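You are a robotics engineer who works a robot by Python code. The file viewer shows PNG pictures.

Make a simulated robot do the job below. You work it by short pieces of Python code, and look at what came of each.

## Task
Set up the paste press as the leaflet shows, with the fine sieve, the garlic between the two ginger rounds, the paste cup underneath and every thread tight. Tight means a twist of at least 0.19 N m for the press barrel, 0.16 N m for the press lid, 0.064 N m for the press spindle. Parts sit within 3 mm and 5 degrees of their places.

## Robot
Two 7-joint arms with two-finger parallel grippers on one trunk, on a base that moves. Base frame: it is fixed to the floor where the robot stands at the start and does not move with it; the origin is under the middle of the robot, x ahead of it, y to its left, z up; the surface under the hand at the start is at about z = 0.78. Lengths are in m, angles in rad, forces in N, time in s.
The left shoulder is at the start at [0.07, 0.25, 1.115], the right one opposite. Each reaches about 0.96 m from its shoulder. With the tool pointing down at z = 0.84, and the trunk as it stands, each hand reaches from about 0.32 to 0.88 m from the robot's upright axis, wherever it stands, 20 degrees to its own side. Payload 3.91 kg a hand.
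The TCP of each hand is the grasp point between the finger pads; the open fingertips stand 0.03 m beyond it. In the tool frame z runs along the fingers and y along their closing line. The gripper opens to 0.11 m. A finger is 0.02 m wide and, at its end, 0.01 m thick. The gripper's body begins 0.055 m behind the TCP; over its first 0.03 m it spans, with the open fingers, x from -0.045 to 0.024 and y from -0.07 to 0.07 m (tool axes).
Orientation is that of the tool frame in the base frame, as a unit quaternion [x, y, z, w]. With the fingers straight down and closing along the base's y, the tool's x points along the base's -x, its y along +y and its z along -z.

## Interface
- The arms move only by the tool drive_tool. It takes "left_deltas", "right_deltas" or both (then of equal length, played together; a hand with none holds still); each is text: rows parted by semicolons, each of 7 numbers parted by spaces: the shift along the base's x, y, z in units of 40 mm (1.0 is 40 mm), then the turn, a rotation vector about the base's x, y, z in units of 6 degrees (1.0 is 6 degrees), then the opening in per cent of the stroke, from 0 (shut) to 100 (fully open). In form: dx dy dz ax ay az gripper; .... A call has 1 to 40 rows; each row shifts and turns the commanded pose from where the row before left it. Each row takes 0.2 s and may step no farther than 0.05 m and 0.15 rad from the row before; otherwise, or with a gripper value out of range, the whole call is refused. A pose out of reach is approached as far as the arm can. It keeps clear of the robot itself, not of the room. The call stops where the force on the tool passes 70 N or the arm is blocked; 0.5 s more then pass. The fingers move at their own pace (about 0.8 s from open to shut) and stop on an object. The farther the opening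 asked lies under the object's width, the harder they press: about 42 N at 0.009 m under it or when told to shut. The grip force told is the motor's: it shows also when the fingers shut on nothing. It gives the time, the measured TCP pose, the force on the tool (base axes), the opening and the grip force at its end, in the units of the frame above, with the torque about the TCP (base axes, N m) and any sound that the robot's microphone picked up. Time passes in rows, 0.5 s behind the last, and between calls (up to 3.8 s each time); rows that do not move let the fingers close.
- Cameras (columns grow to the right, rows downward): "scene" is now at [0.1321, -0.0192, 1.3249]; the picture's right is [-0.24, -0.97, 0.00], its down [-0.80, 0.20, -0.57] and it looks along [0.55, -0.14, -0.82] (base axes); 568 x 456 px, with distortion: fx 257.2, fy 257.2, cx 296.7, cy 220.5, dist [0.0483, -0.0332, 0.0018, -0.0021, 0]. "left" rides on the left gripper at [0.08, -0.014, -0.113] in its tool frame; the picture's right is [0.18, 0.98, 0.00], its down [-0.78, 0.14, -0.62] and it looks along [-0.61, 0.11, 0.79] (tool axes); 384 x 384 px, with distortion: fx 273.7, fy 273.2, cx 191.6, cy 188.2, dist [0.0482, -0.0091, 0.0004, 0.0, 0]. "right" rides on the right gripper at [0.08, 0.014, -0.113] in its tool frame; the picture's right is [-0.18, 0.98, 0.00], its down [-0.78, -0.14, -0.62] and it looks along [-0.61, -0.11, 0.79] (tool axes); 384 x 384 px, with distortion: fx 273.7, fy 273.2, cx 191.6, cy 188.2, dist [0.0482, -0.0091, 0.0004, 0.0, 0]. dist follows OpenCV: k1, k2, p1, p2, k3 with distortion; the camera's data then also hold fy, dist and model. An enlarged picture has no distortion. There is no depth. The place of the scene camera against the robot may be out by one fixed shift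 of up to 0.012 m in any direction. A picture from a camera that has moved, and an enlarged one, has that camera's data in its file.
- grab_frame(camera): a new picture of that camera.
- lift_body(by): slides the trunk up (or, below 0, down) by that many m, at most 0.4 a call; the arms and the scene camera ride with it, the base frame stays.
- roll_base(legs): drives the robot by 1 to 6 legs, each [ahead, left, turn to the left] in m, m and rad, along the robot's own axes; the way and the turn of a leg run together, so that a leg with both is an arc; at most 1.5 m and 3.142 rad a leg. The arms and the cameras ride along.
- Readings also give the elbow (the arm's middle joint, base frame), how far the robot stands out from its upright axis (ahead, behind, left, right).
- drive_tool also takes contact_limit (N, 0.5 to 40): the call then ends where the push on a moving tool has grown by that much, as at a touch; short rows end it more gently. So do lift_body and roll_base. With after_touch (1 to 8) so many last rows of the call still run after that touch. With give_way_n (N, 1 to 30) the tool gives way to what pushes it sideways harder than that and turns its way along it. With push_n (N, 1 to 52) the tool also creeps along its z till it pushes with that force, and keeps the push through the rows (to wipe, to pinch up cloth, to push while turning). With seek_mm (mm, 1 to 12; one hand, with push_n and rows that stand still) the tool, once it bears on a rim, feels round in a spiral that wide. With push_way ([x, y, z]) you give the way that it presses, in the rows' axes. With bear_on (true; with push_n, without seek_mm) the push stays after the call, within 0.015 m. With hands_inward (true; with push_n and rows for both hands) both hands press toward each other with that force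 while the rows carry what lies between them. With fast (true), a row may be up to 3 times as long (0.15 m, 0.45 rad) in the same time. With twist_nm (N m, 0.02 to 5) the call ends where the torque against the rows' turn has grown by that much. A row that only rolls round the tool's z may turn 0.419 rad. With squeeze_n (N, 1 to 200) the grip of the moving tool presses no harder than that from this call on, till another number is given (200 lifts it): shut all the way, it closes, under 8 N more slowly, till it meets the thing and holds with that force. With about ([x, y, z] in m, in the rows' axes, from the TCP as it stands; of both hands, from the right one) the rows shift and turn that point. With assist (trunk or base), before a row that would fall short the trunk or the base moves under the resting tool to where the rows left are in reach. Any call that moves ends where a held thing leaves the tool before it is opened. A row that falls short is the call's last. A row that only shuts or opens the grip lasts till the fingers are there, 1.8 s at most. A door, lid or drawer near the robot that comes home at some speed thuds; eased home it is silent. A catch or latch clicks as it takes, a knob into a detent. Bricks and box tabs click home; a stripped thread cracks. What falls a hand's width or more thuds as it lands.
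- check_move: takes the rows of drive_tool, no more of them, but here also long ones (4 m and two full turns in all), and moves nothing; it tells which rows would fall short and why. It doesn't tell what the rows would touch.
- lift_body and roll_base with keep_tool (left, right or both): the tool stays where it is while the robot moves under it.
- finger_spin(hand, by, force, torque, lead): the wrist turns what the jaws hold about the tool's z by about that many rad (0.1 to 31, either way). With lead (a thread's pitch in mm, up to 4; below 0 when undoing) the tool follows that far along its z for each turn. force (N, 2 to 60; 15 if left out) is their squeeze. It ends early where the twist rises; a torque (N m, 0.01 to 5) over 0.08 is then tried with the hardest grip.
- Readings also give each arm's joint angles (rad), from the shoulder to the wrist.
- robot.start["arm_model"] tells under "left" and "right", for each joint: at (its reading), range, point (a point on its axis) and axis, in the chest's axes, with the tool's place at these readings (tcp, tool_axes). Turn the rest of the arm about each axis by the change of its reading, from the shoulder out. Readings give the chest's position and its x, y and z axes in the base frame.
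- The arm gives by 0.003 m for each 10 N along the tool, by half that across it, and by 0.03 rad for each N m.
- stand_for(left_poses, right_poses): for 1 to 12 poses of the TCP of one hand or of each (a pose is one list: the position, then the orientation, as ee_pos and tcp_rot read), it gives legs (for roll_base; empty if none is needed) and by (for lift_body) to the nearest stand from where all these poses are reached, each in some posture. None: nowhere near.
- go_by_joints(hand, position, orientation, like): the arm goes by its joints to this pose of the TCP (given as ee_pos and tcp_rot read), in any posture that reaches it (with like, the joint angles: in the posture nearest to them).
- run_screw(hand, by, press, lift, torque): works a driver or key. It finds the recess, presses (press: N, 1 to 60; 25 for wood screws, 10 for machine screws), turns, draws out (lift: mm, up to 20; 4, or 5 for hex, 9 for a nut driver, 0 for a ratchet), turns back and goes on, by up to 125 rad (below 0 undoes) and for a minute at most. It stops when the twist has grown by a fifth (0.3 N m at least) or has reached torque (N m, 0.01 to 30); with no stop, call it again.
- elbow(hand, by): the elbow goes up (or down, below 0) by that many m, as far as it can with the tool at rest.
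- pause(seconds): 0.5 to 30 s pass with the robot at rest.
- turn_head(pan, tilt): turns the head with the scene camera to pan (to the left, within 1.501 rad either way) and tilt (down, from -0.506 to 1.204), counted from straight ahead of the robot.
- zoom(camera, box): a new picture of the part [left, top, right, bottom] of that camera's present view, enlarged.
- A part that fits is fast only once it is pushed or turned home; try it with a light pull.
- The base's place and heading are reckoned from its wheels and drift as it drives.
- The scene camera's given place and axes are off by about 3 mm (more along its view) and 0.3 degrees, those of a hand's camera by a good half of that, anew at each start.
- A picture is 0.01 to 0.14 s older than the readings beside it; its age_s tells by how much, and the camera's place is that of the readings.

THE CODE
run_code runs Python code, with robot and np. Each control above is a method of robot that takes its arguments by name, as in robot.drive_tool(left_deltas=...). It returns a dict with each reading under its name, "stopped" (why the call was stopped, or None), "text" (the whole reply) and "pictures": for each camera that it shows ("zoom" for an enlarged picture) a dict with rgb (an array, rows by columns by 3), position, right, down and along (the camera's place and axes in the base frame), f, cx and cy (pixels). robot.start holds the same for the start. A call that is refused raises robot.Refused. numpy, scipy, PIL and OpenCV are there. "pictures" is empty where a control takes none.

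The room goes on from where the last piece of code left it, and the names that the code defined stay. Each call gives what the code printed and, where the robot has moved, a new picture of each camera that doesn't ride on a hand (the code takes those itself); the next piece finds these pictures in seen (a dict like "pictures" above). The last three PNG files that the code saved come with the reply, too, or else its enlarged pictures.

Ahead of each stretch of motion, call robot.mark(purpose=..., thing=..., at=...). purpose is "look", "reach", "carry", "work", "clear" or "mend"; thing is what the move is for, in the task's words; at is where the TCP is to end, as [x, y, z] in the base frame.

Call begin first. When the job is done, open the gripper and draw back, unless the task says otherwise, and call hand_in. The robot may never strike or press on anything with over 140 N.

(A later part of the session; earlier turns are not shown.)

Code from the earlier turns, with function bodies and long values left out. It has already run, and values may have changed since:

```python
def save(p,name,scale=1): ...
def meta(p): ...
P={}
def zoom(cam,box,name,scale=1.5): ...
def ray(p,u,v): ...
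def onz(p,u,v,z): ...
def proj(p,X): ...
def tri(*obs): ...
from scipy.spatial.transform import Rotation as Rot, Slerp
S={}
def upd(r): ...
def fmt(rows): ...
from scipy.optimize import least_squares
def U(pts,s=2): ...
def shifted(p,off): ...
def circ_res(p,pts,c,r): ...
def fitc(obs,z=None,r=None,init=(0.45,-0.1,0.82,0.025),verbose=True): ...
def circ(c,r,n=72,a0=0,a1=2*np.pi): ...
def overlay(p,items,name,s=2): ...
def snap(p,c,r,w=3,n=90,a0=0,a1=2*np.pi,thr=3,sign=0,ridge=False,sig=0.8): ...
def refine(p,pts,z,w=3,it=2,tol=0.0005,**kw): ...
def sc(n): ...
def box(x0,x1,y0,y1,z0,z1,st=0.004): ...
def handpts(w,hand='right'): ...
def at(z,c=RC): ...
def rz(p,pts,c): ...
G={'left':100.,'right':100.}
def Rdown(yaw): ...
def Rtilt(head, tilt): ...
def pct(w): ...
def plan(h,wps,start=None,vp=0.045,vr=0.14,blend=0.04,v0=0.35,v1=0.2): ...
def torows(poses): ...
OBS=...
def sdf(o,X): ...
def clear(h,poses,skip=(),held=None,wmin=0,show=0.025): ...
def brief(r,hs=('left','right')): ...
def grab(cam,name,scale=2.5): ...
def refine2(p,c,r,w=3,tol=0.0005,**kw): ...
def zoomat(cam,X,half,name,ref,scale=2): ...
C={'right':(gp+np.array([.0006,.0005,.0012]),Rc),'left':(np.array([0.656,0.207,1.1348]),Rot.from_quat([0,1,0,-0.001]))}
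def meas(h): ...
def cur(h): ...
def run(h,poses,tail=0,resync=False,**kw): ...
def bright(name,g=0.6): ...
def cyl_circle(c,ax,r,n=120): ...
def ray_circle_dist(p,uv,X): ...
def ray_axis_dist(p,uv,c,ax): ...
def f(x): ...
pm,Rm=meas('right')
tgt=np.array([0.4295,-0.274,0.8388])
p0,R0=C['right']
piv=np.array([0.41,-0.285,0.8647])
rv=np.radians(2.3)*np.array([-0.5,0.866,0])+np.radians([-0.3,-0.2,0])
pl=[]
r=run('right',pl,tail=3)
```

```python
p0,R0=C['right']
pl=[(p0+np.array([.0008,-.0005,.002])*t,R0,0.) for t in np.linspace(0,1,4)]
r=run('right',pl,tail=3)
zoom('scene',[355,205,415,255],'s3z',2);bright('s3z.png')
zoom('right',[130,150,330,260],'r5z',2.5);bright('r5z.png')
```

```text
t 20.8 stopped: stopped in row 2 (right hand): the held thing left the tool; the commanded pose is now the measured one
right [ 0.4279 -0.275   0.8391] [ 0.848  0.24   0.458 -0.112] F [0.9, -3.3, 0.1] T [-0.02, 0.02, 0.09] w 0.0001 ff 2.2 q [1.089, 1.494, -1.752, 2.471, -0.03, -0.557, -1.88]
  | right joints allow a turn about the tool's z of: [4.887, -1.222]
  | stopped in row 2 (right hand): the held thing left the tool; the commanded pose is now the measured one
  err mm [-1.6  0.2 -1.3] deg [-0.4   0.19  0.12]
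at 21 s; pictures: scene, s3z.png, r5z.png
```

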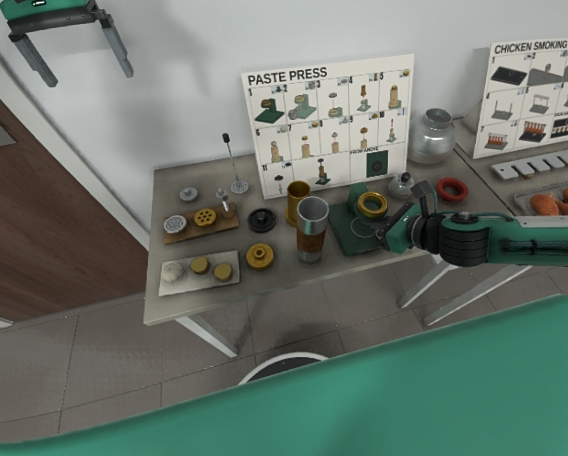

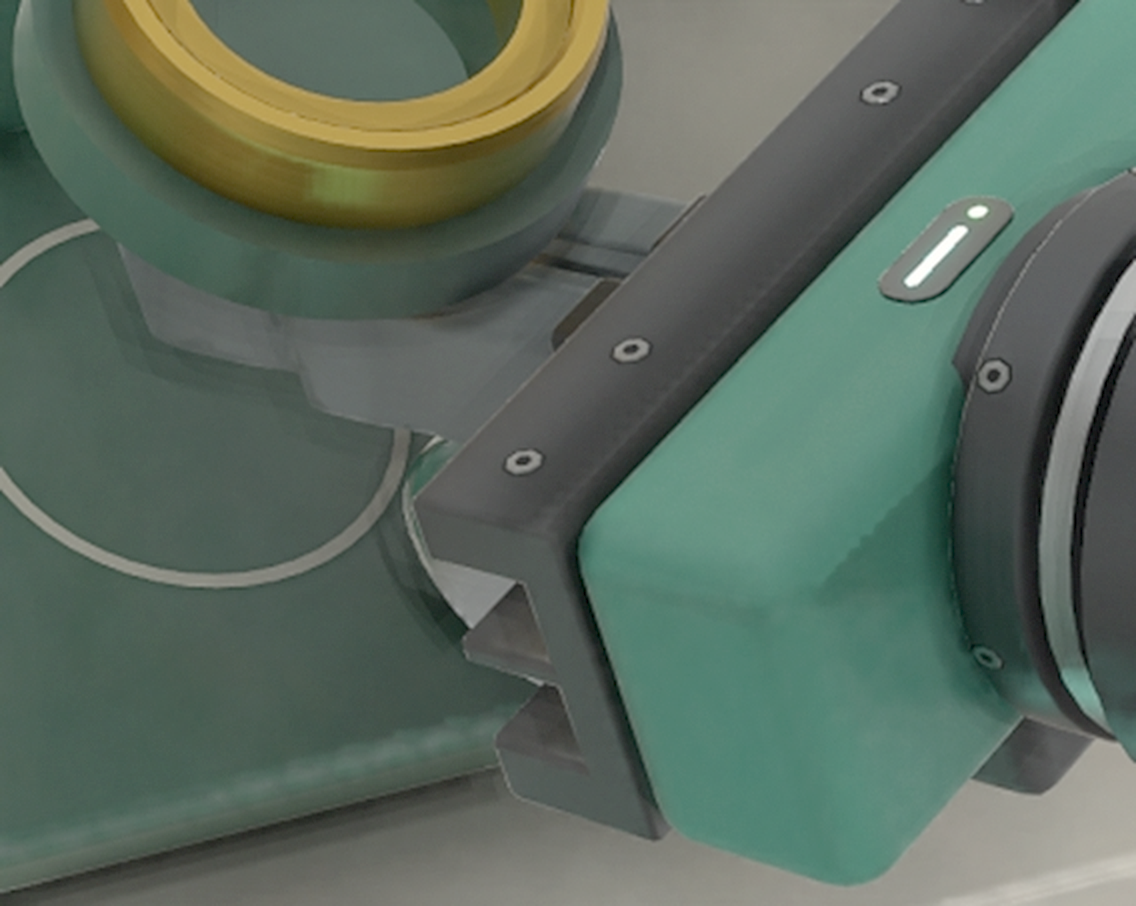

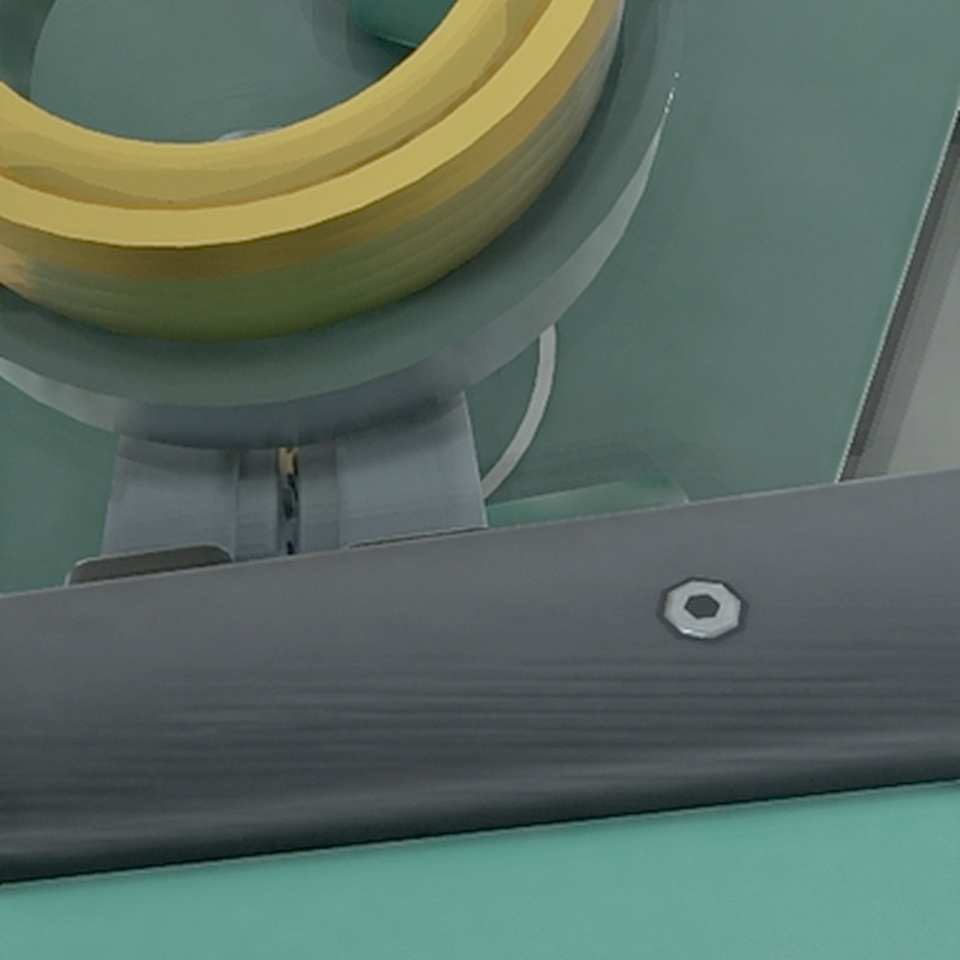

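```python
p0,R0=C['right']
pl=[(p0+np.array([.0003,-.0005,.0025])*t,R0,pct(.036)*t) for t in np.linspace(0,1,6)]
r=run('right',pl,tail=3)
zoom('scene',[355,205,415,255],'s3z',2);bright('s3z.png')
zoom('right',[130,150,330,260],'r5z',2.5);bright('r5z.png')
```

```text
t 22.5 stopped: None
right [ 0.4288 -0.2774  0.8432] [ 0.847  0.241  0.459 -0.115] F [-0.7, 0.1, -0.3] T [0.02, 0.06, 0.01] w 0.0364 ff 0.1 q [1.098, 1.503, -1.751, 2.471, -0.017, -0.543, -1.887]
  | right joints allow a turn about the tool's z of: [4.887, -1.047]
  err mm [ 0.6 -1.9  1.6] deg [ 0.28 -0.08  0.27]
at 23 s; pictures: scene, s3z.png, r5z.png
```

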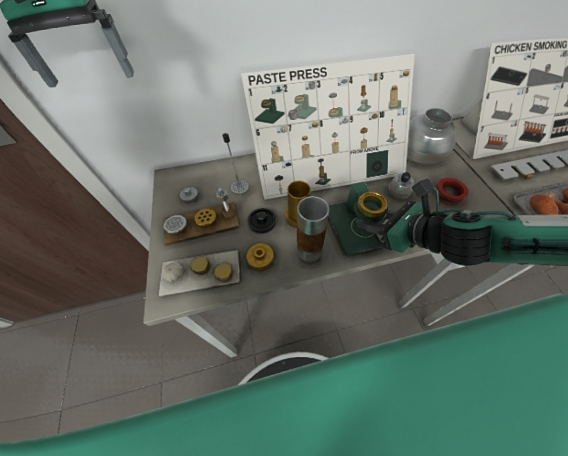

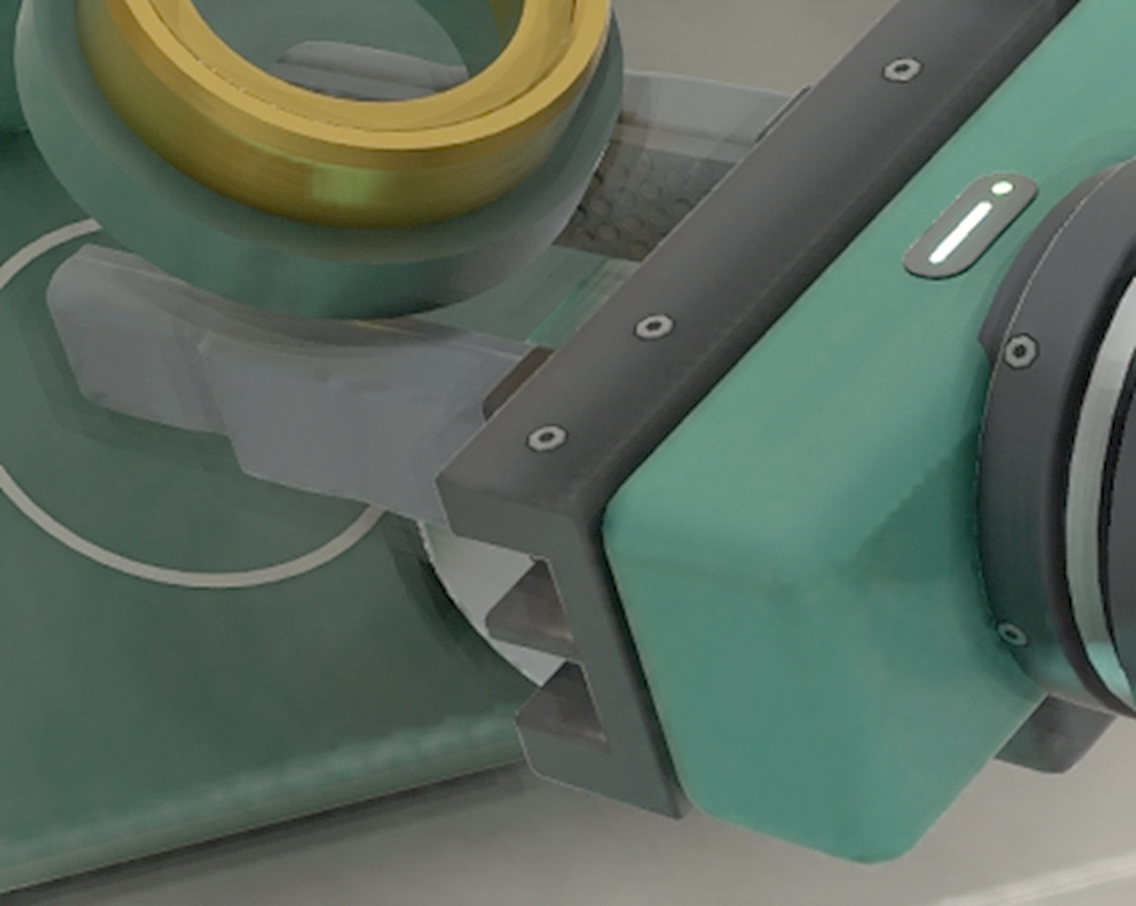

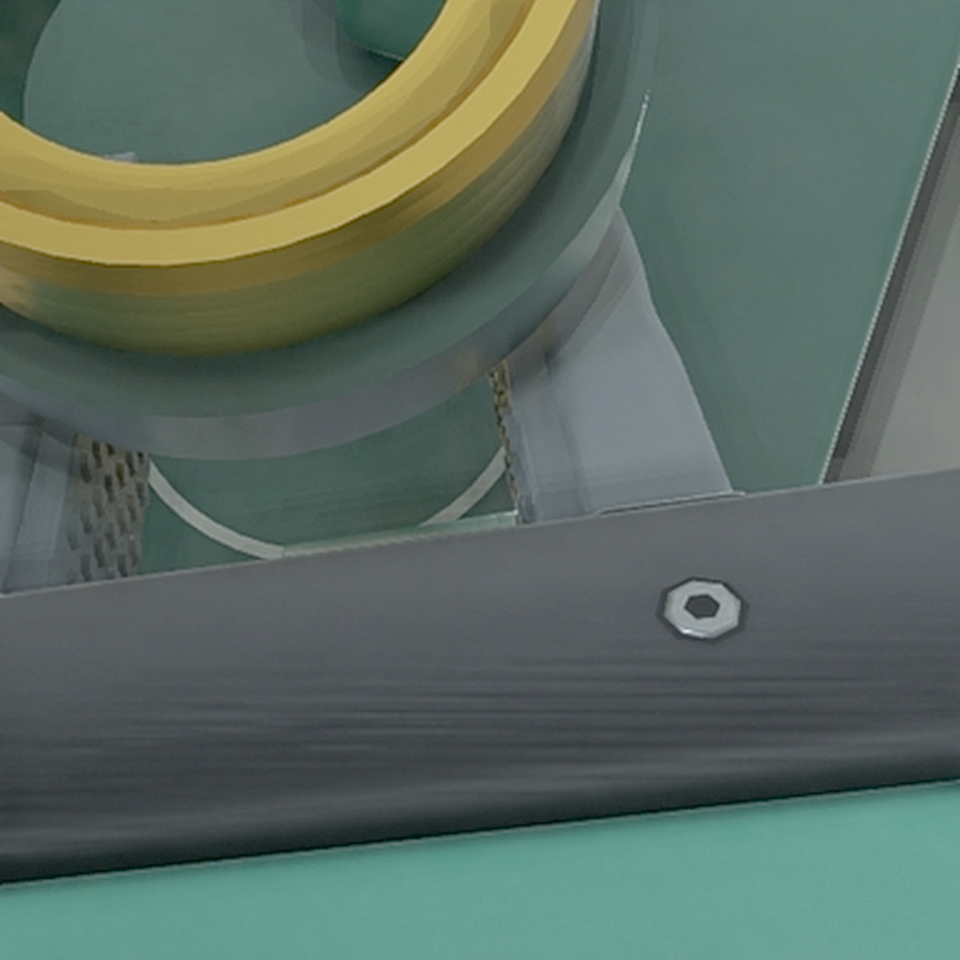

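```python
old=P['s3z']
zoom('scene',[355,205,415,255],'s3z',2);bright('s3z.png')
zoom('right',[130,150,330,260],'r5z',2.5);bright('r5z.png')
print(np.abs(old['rgb'].astype(float)-P['s3z']['rgb'])[250:350,200:290].mean())
def fit_lying(ps,rim_s,pr,sil,bot,x0,zw=0.3,z0=.822):
    def f(x):
        ax=np.array([np.cos(x[2]),np.sin(x[2]),0]);c=np.array([x[0],x[1],x[3]])
        A=cyl_circle(c+.022*ax,ax,.0287,2000);B=cyl_circle(c-.022*ax,ax,.028,2000)
        return [ray_circle_dist(ps,uv,A) for uv in rim_s]+[ray_axis_dist(pr,uv,c,ax)-.029 for uv in sil]+[ray_circle_dist(pr,uv,B) for uv in bot]+[zw*(x[3]-z0)]
    s=least_squares(f,x0,x_scale=[.001,.001,.02,.001],diff_step=1e-4);print(np.round(s.x,4),np.degrees(s.x[2]),np.round(1000*np.array(s.fun),2));return s.x
x=fit_lying(sc('s3z'),U([(420,525),(432,560),(460,608),(495,650),(540,685)]),P['r5z'],U([(285,549),(400,530),(512,513)],2.5),[],[.399,-.316,2.16,.822])
```

```text
0.8017777777777778
[ 0.3962 -0.314   2.1503  0.822 ] 123.20566497269479 [ 0.11  0.05  0.05  0.12  0.31  0.03  0.02 -0.15  0.  ]
at 23 s; pictures: s3z.png, r5z.png
```

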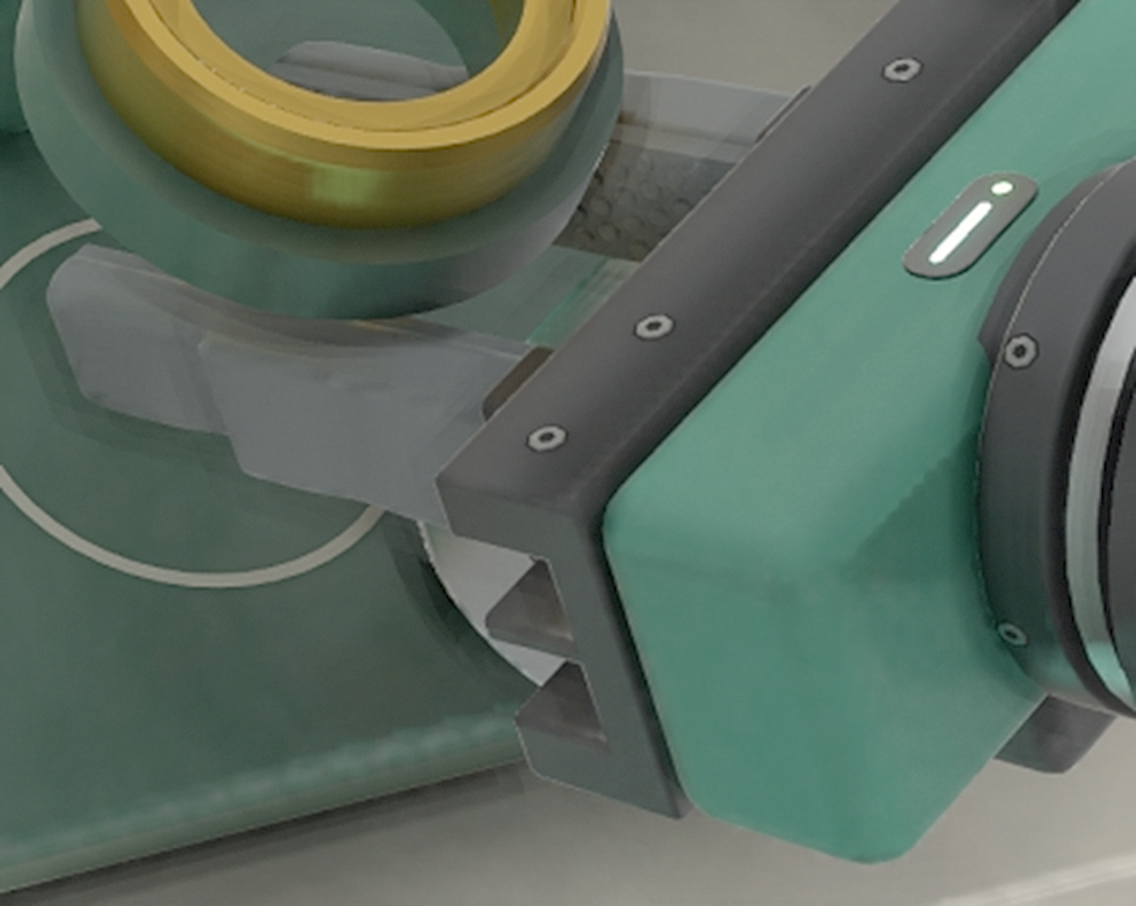

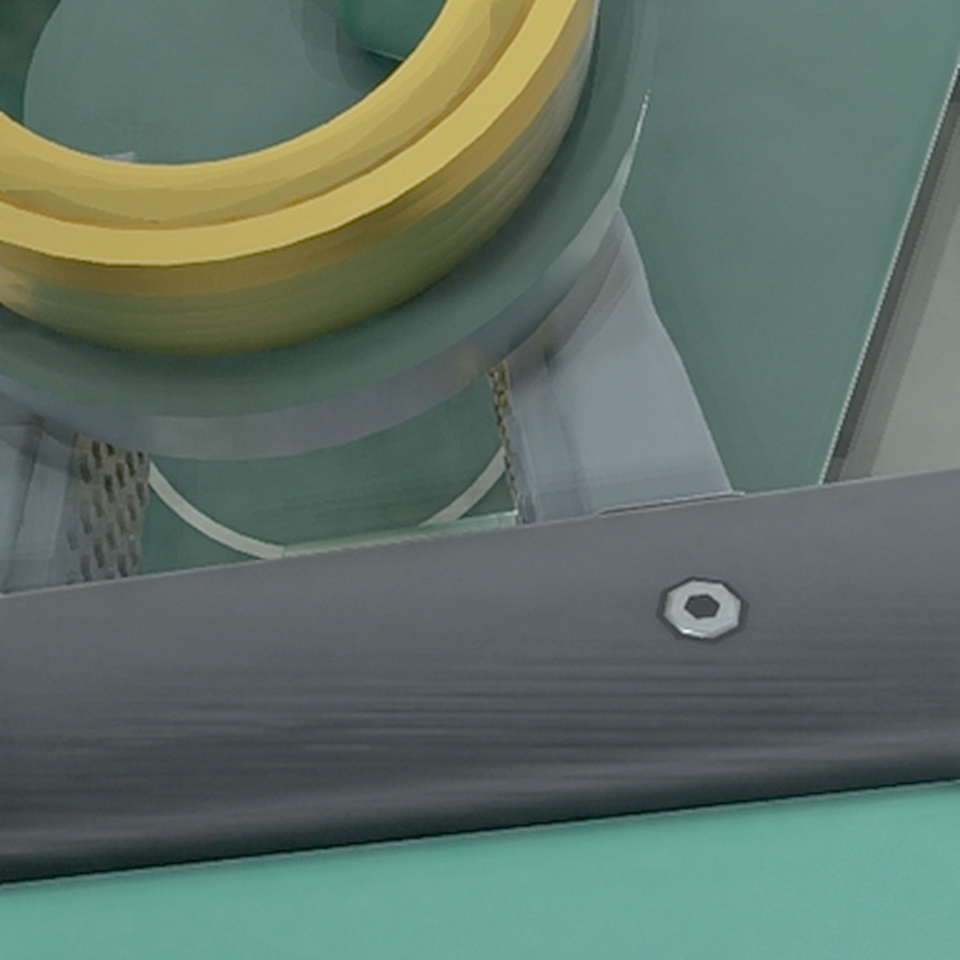

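```python
_sdf=sdf
def sdf(o,X):
    if o[0]=='L':
        Y=X-o[1];a=Y@o[2];q=np.stack([np.linalg.norm(Y-np.outer(a,o[2]),axis=1)-o[3],np.abs(a)-o[4]],1)
        return np.linalg.norm(np.maximum(q,0),axis=1)+np.minimum(q.max(1),0)
    return _sdf(o,X)
def handpts(w,hand='right'):
    s=1 if hand=='right' else -1
    h=w/2
    parts=[box(-.01,.01,h,h+.01,.005,.03),box(-.01,.01,-h-.01,-h,.005,.03),box(-.0105,.0105,h,h+.016,-.058,.005),box(-.0105,.0105,-h-.016,-h,-.058,.005),
      np.concatenate([box(-.024,.024,-.058,.058,-.07,-.055),box(-.02,.02,-max(.058,h+.016),max(.058,h+.016),-.07,-.056)]),np.concatenate([box(-.027,.027,-.06,.06,-.10,-.07),box(-.045,-.02,-.025,.025,-.1,-.07)]),
      box(.062,.112,s*.014-.022,s*.014+.022,-.15,-.098)]
    parts+=[np.concatenate([circ((0,0,z),.045,36) for z in(-.105,-.125,-.16,-.2,-.24)])]
    return parts
cL=np.array([x[0],x[1],x[3]]);ax=np.array([np.cos(x[2]),np.sin(x[2]),0]);OBS['cup']=('L',cL,ax,.029,.022)
Ra=Rtilt(33,50);ga=cL+Ra.apply([.006,0,.002])
p0,R0=meas('right');C['right']=(p0*0.6+0.4*C['right'][0],R0);p0=C['right'][0]
plA=[(p0,R0,G['right'])]+[(p0+np.array([0,0,.002*k]),R0,min(100,G['right']+23*k)) for k in(1,2,3)]+[(p0+np.array([0,0,.007]),R0,100.)]
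plB=plan('right',[(ga+[0,0,.022]-0.004*ax,Ra,100.,.012),(ga,Ra,pct(.075))],start=plA[-1],vp=.012,vr=.05)
clear('right',plA);clear('right',plB)
print(ga);print(robot.check_move(right_deltas=fmt(torows(plA)+torows(plB)))['text'])
```

```text
rows 4 clear: {'plate': (np.float64(23.5), 0, 'tip'), 'post': (np.float64(17.2), 0, 'tip'), 'collar': (np.float64(0.2), 0, 'fing'), 'ring': (np.float64(2.8), 0, 'fing'), 'cup': (np.float64(4.4), 0, 'body')}
rows 7 clear: {'plate': (np.float64(4.4), 6, 'tip'), 'collar': (np.float64(17.7), 1, 'fing'), 'ring': (np.float64(19.6), 0, 'body'), 'table': (np.float64(18.4), 6, 'tip'), 'cup': (np.float64(11.2), 0, 'body')}
[ 0.40074261 -0.31108541  0.82531672]
every row is in reach
at 23 s; pictures: scene
```

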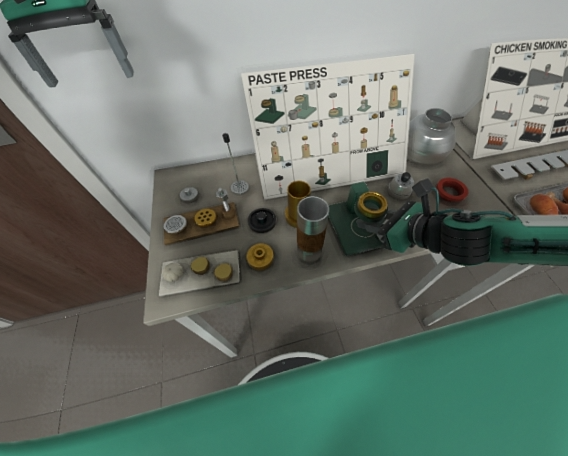

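```python
robot.mark(purpose='mend',thing='paste cup',at=list(map(float,ga)))
plA=[(p0,R0,G['right'])]+[(p0+np.array([0,0,z]),R0,g) for z,g in((.0005,58),(.002,82),(.005,100),(.007,100))]
plB=plan('right',[(ga+[0,0,.02]-0.002*ax,Ra,100.)],start=plA[-1],vp=.012,vr=.05)
run('right',plA+plB[1:])
grab('right','r6');zoom('scene',[355,200,425,260],'s4z',2)
overlay(P['r6'],[cyl_circle(cL+.022*ax,ax,.0285),cyl_circle(cL-.022*ax,ax,.0285)],'o1.png',2.5)
```

```text
t 25.1 stopped: None
right [ 0.4011 -0.3105  0.8445] [ 0.87   0.255  0.406 -0.113] F [0.0, -0.3, 0.4] T [-0.01, 0.03, 0.0] w 0.1101 ff 0.1 q [1.11, 1.646, -1.719, 2.489, 0.377, -0.452, -2.248]
  | right joints allow a turn about the tool's z of: [5.411, -0.698]
  err mm [-0.7  2.3 -0.8] deg [-0.58 -0.21 -0.61]
at 25 s; pictures: scene, r6.png, s4z.png, o1.png
```

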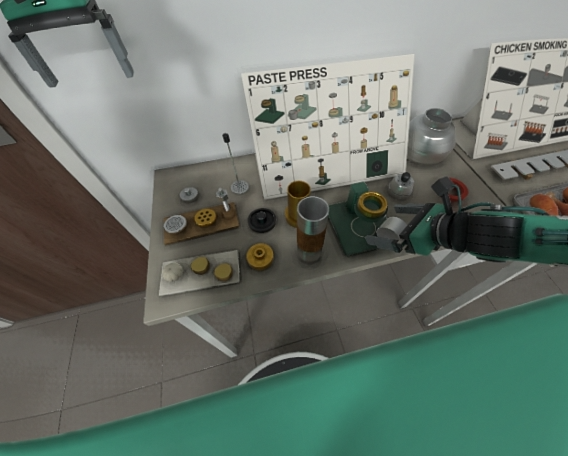

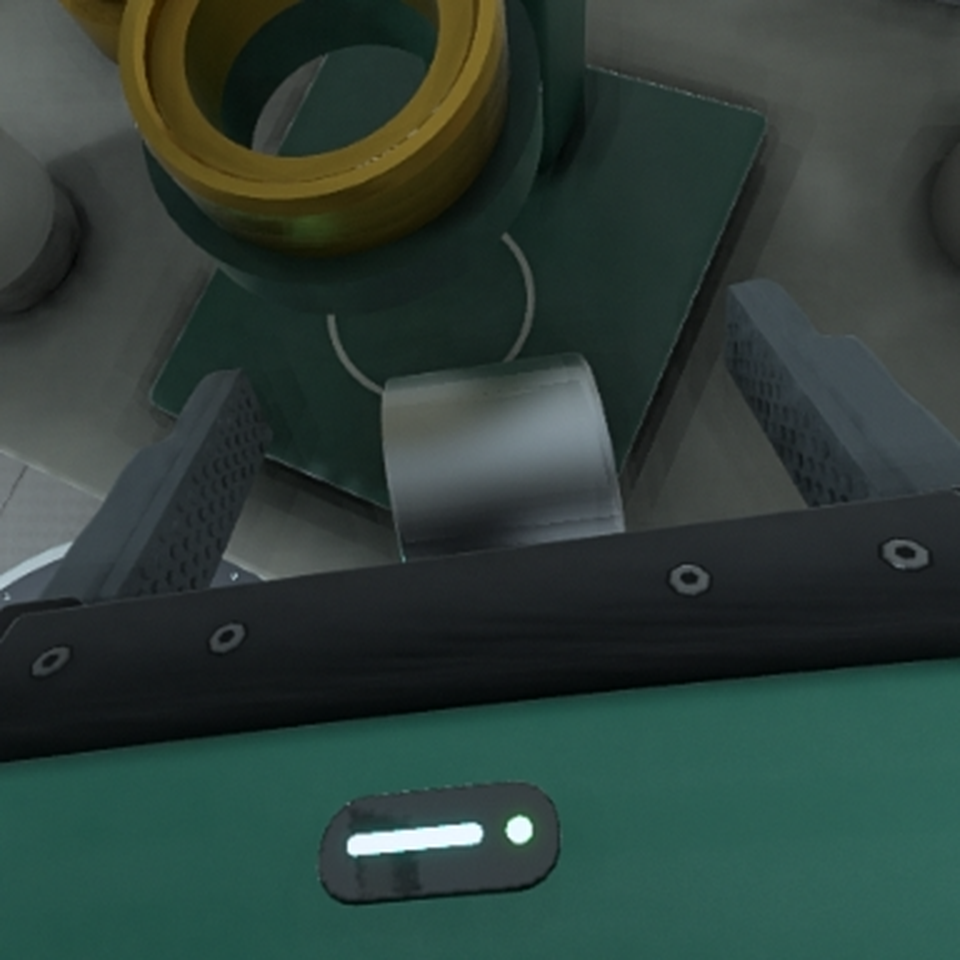

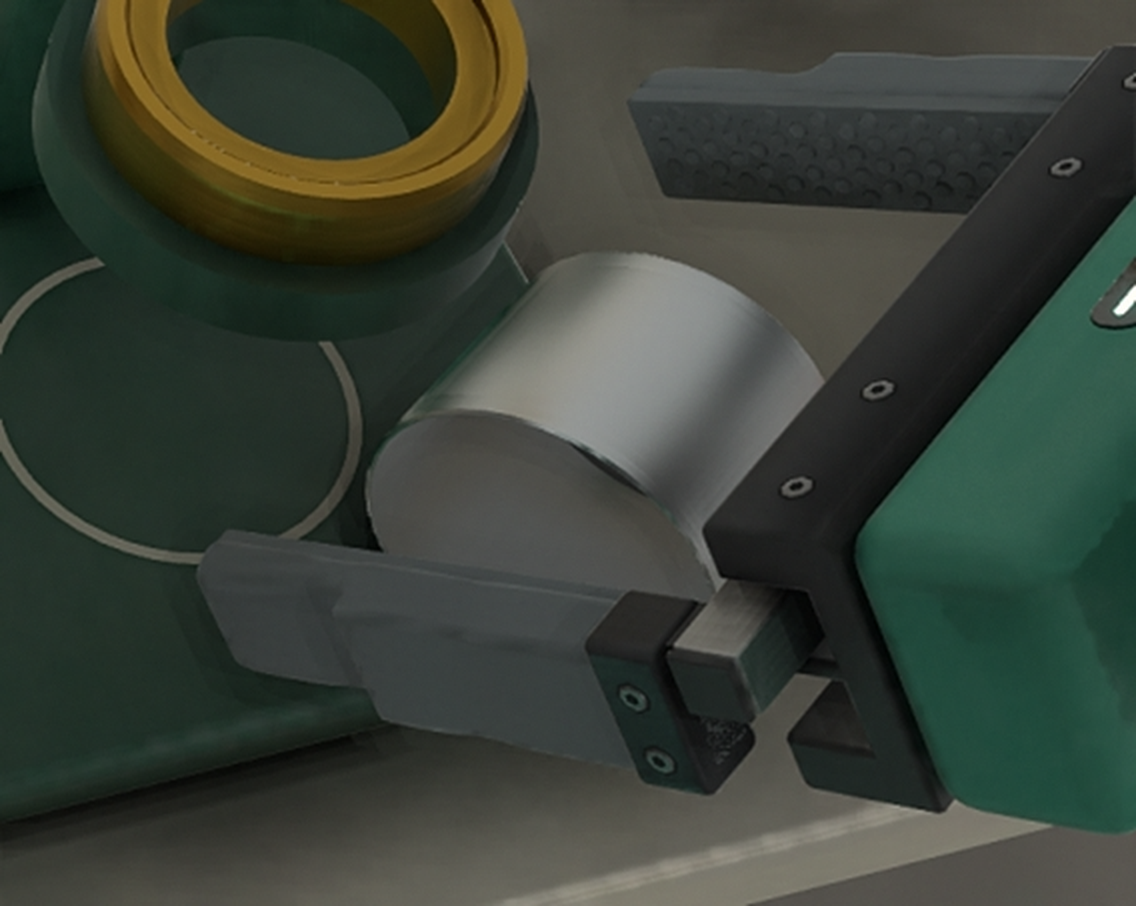

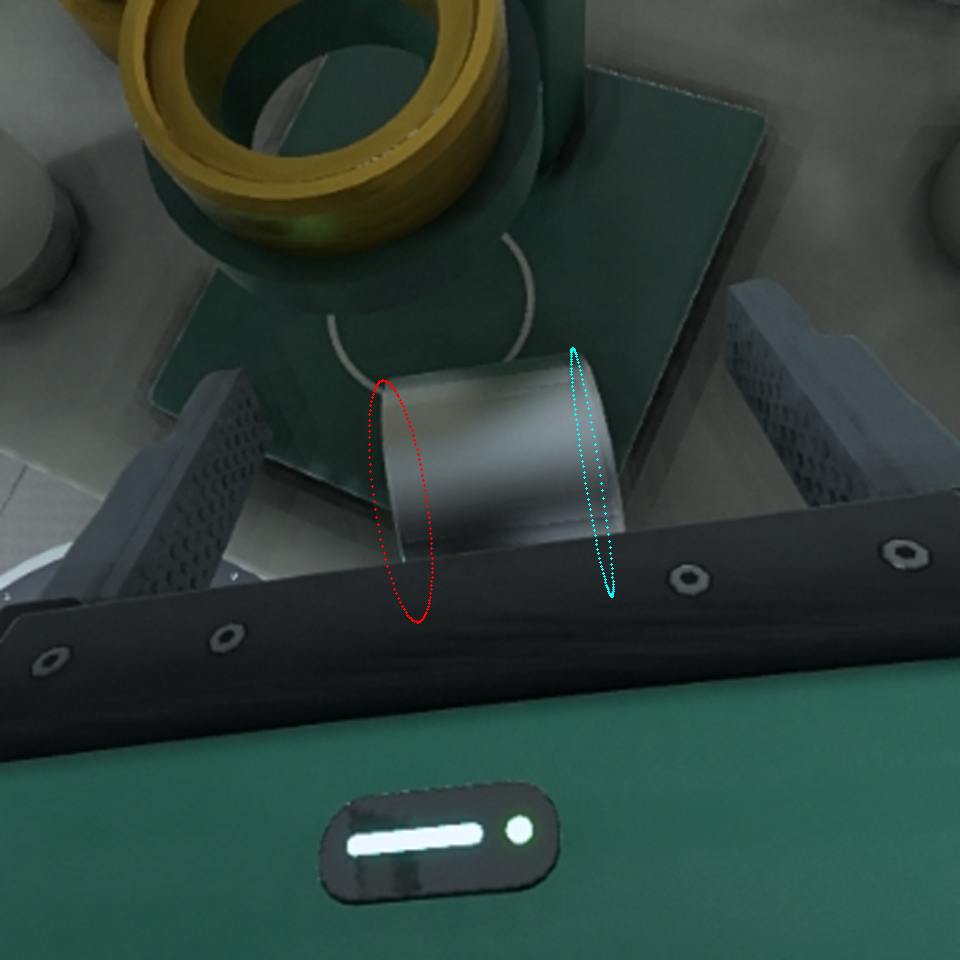

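```python
cL=cL-0.0025*ax+np.array([-.0003,0,0]);a_=np.radians(121.7);ax=np.array([np.cos(a_),np.sin(a_),0]);OBS['cup']=('L',cL,ax,.029,.022)
pm,Rm=meas('right');C['right']=(0.6*pm+0.4*C['right'][0],Rm)
Ra=Rtilt(31.7,50);ga=cL+Ra.apply([.0065,0,.002])
pl=plan('right',[(ga,Ra,pct(.062))],vp=.008);clear('right',pl)
pl+=[pl[-1],(ga,Ra,0.)]
run('right',pl,tail=2,squeeze_n=20)
grab('right','r7');zoom('scene',[355,200,425,260],'s4z',2)
```

```text
rows 5 clear: {'plate': (np.float64(4.8), 4, 'tip'), 'table': (np.float64(18.8), 4, 'tip'), 'cup': (np.float64(9.0), 4, 'tip')}
t 29.2 stopped: None
right [ 0.4027 -0.3139  0.8251] [ 0.871  0.249  0.405 -0.121] F [-0.4, 0.1, -0.1] T [0.03, 0.02, -0.03] w 0.0438 ff 19.7 q [1.084, 1.623, -1.754, 2.45, 0.262, -0.414, -2.152]
  | right joints allow a turn about the tool's z of: [5.236, -0.873]
  err mm [ 0.5 -0.8 -0.6] deg [0.46 0.25 0.45]
at 29 s; pictures: scene, r7.png, s4z.png
```

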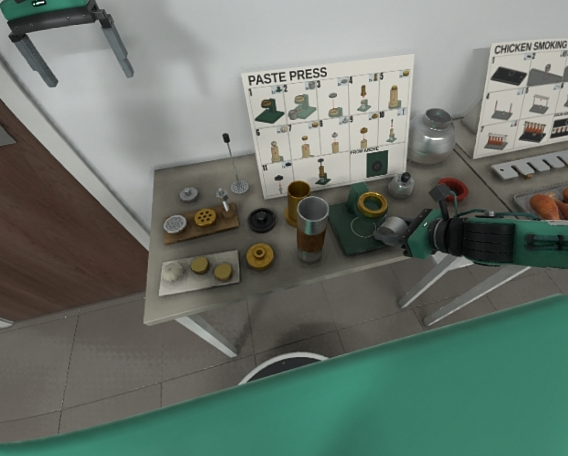

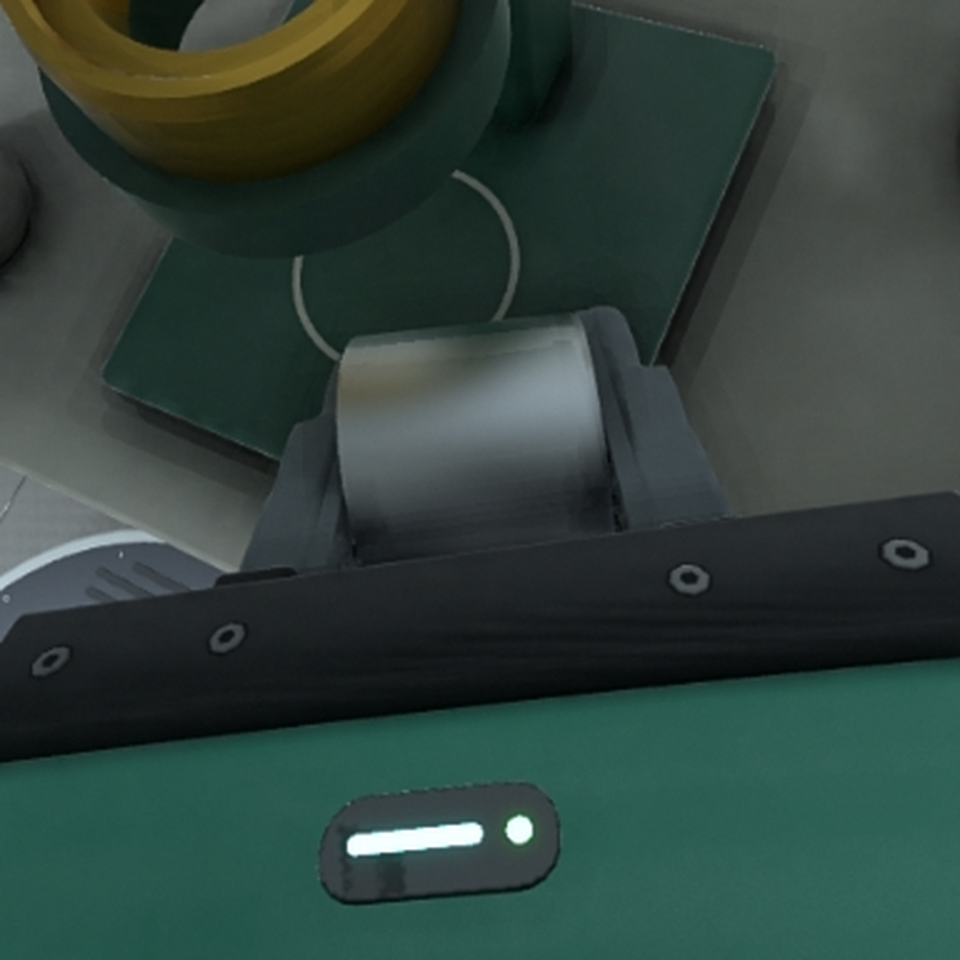

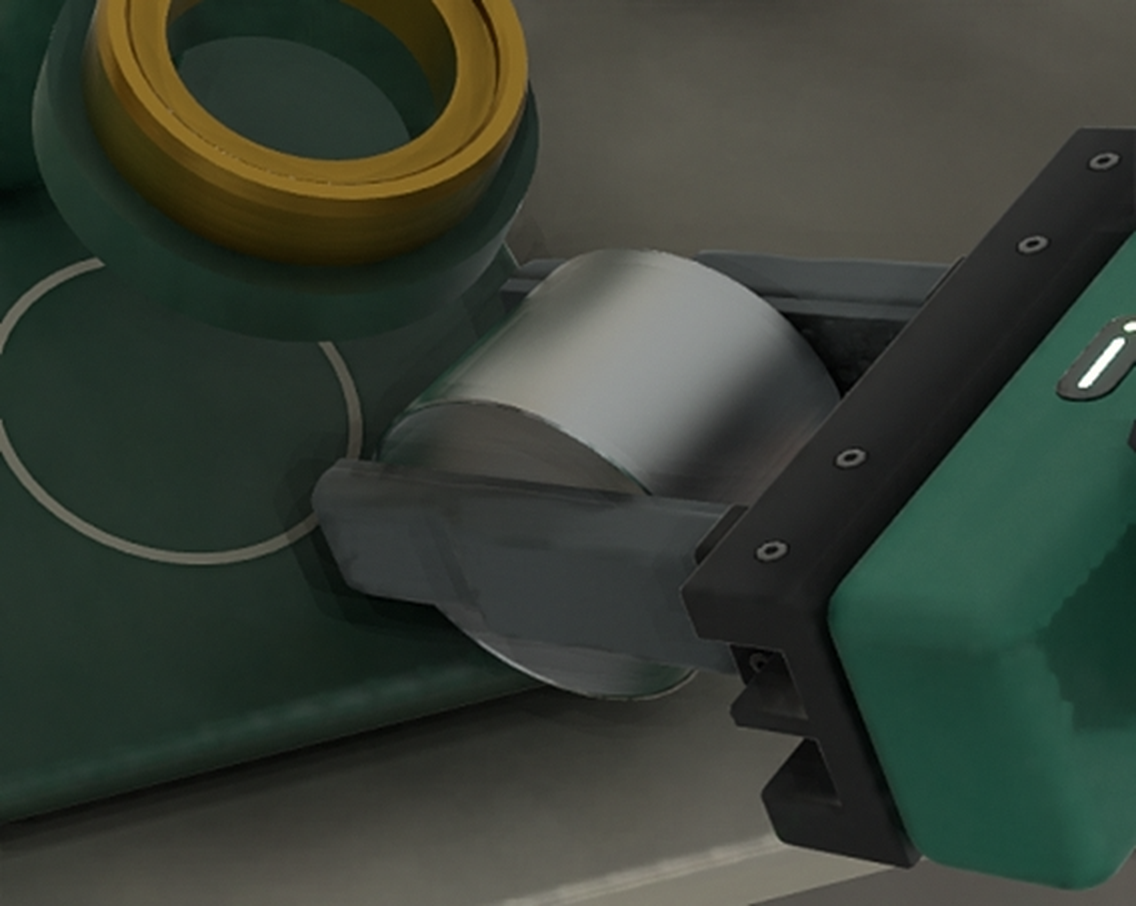

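```python
pm,Rm=meas('right');p0,R0=C['right']
cup_t=np.array([-.0065,0,-.002])
heldL=np.concatenate([cup_t+np.stack([.029*np.cos(np.linspace(0,6.28,40)),np.full(40,y),.029*np.sin(np.linspace(0,6.28,40))],1) for y in(-.022,0,.022)])
Rs=Rtilt(80,55);cS=np.array([0.425,-0.445,0.809]);ps=cS-Rs.apply(cup_t)
pl=plan('right',[(p0+[-.004,-.02,.028],None,None,.02),(ps+[0,0.01,.045],Rtilt(68,54),None,.03),(ps+[0,0,.006],Rs,None)],vp=.02,vr=.1)
clear('right',pl,skip=['cup'],held=heldL,wmin=.044)
print(robot.check_move(right_deltas=fmt(torows(pl)))['text'])
robot.mark(purpose='mend',thing='paste cup',at=list(map(float,ps)))
run('right',pl)
grab('right','r8');zoom('scene',[385,175,485,255],'s5z',2)
```

```text
rows 12 clear: {'plate': (np.float64(1.8), 0, 'held'), 'collar': (np.float64(14.7), 1, 'held'), 'ring': (np.float64(18.8), 1, 'held'), 'table': (np.float64(6.0), 11, 'held')}
every row is in reach
t 33.1 stopped: None
right [ 0.4256 -0.4404  0.8197] [ 0.679  0.57   0.351 -0.3  ] F [-0.1, -1.2, 0.1] T [-0.01, -0.03, 0.02] w 0.0438 ff 20.3 q [-0.737, 2.147, -0.311, 1.808, 0.389, 0.922, -2.583]
  | right joints allow a turn about the tool's z of: [5.934, -1.047]
  err mm [-0.3 -0.7  0.5] deg [0.09 0.41 0.24]
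at 33 s; pictures: scene, r8.png, s5z.png
```

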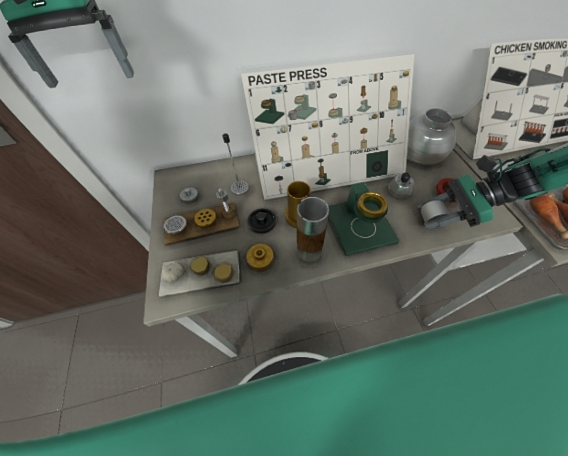

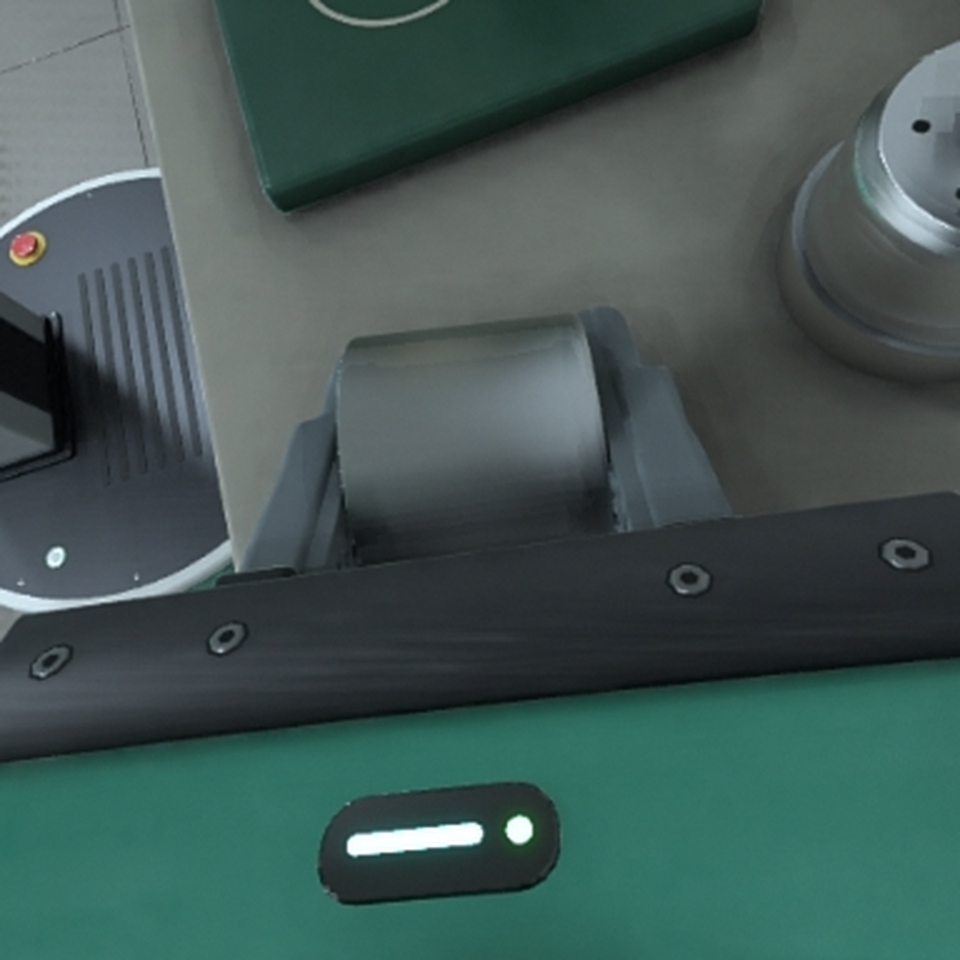

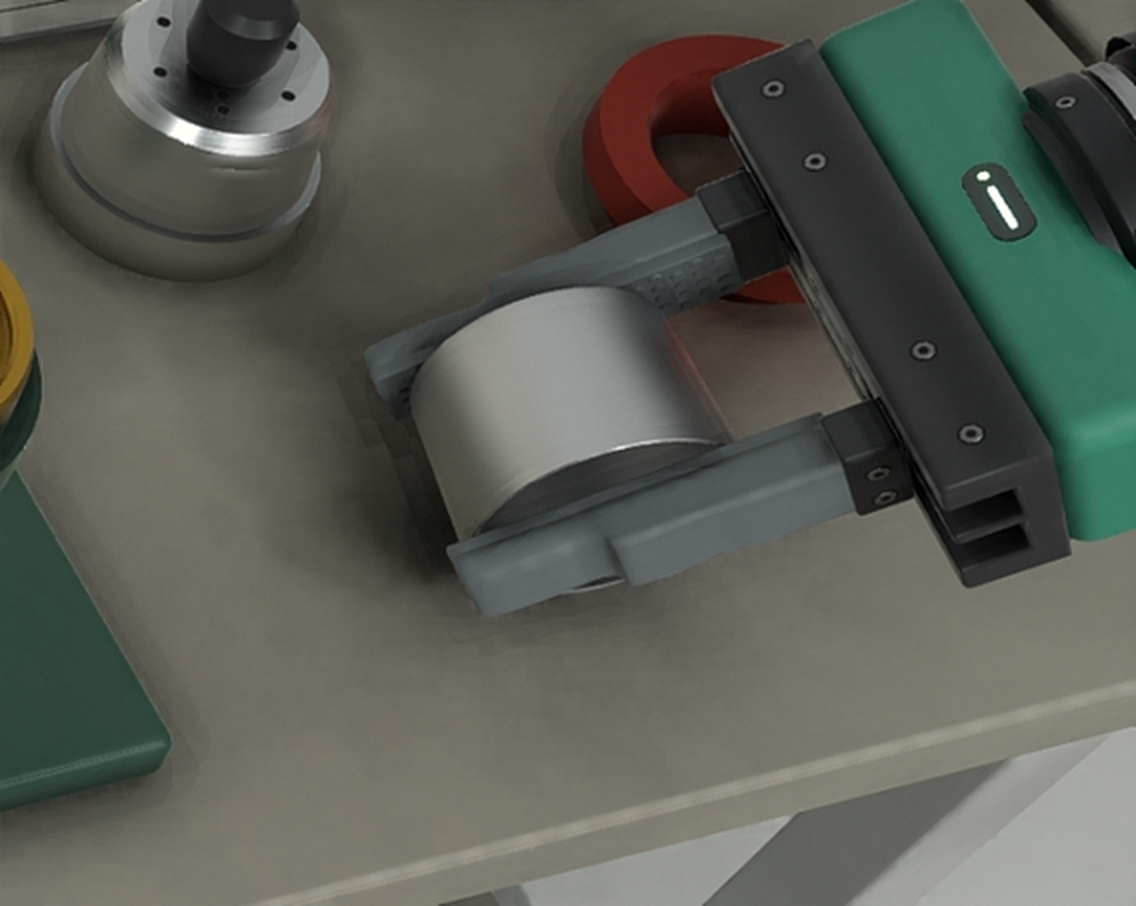

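```python
print(S['right_elbow'])
p0,R0=C['right']
pl=[(p0-np.array([0,0,.0015*k]),R0,0.) for k in range(8)]
r=run('right',pl,contact_limit=2.5)
```

```text
[0.2286, -0.5886, 1.2618]
t 35.0 stopped: stopped in row 7 (right hand): the force on the tool changed by as much as was asked; the commanded pose now lies on the row's line, as far along as the tool got
right [ 0.4271 -0.4401  0.8118] [ 0.679  0.571  0.35  -0.301] F [0.8, -0.7, 1.1] T [0.01, 0.04, 0.02] w 0.0438 ff 20.3 q [-0.764, 2.138, -0.288, 1.798, 0.384, 0.915, -2.581]
  | right joints allow a turn about the tool's z of: [5.934, -1.047]
  | stopped in row 7 (right hand): the force on the tool changed by as much as was asked; the commanded pose now lies on the row's line, as far along as the tool got
  err mm [ 1.2 -0.4  3.1] deg [0.07 0.52 0.39]
at 35 s; pictures: scene
```

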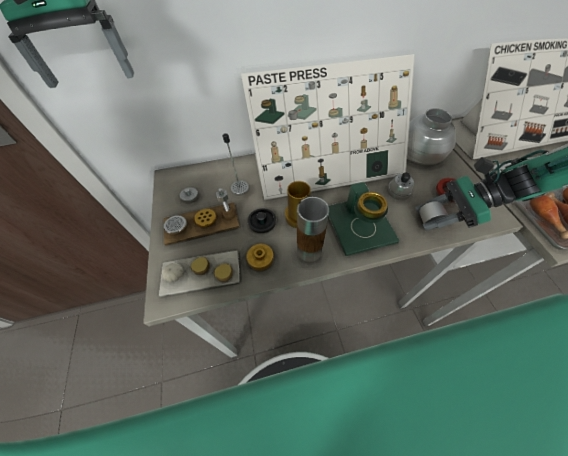

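```python
p0,R0=C['right']
pl=[(p0,R0,0.)]+[(p0,R0,pct(w)) for w in(.049,.052,.06,.075,.082)]
r=run('right',pl)
zoom('scene',[395,180,475,245],'s5z',2)
def body(by,**kw):
    r=upd(robot.lift_body(by=by,**kw));brief(r);print(r['chest position'])
    for h in('left','right'): C[h]=meas(h)
    return r
```

```text
t 36.9 stopped: None
right [ 0.4266 -0.4398  0.812 ] [ 0.678  0.571  0.352 -0.3  ] F [-0.5, -1.1, -0.7] T [-0.01, 0.03, 0.0] w 0.0815 ff 0.0 q [-0.761, 2.133, -0.288, 1.798, 0.38, 0.915, -2.581]
  | right joints allow a turn about the tool's z of: [5.934, -1.047]
  err mm [-0.5  0.3  0.2] deg [ 0.09 -0.26 -0.04]
at 37 s; pictures: scene, s5z.png
```

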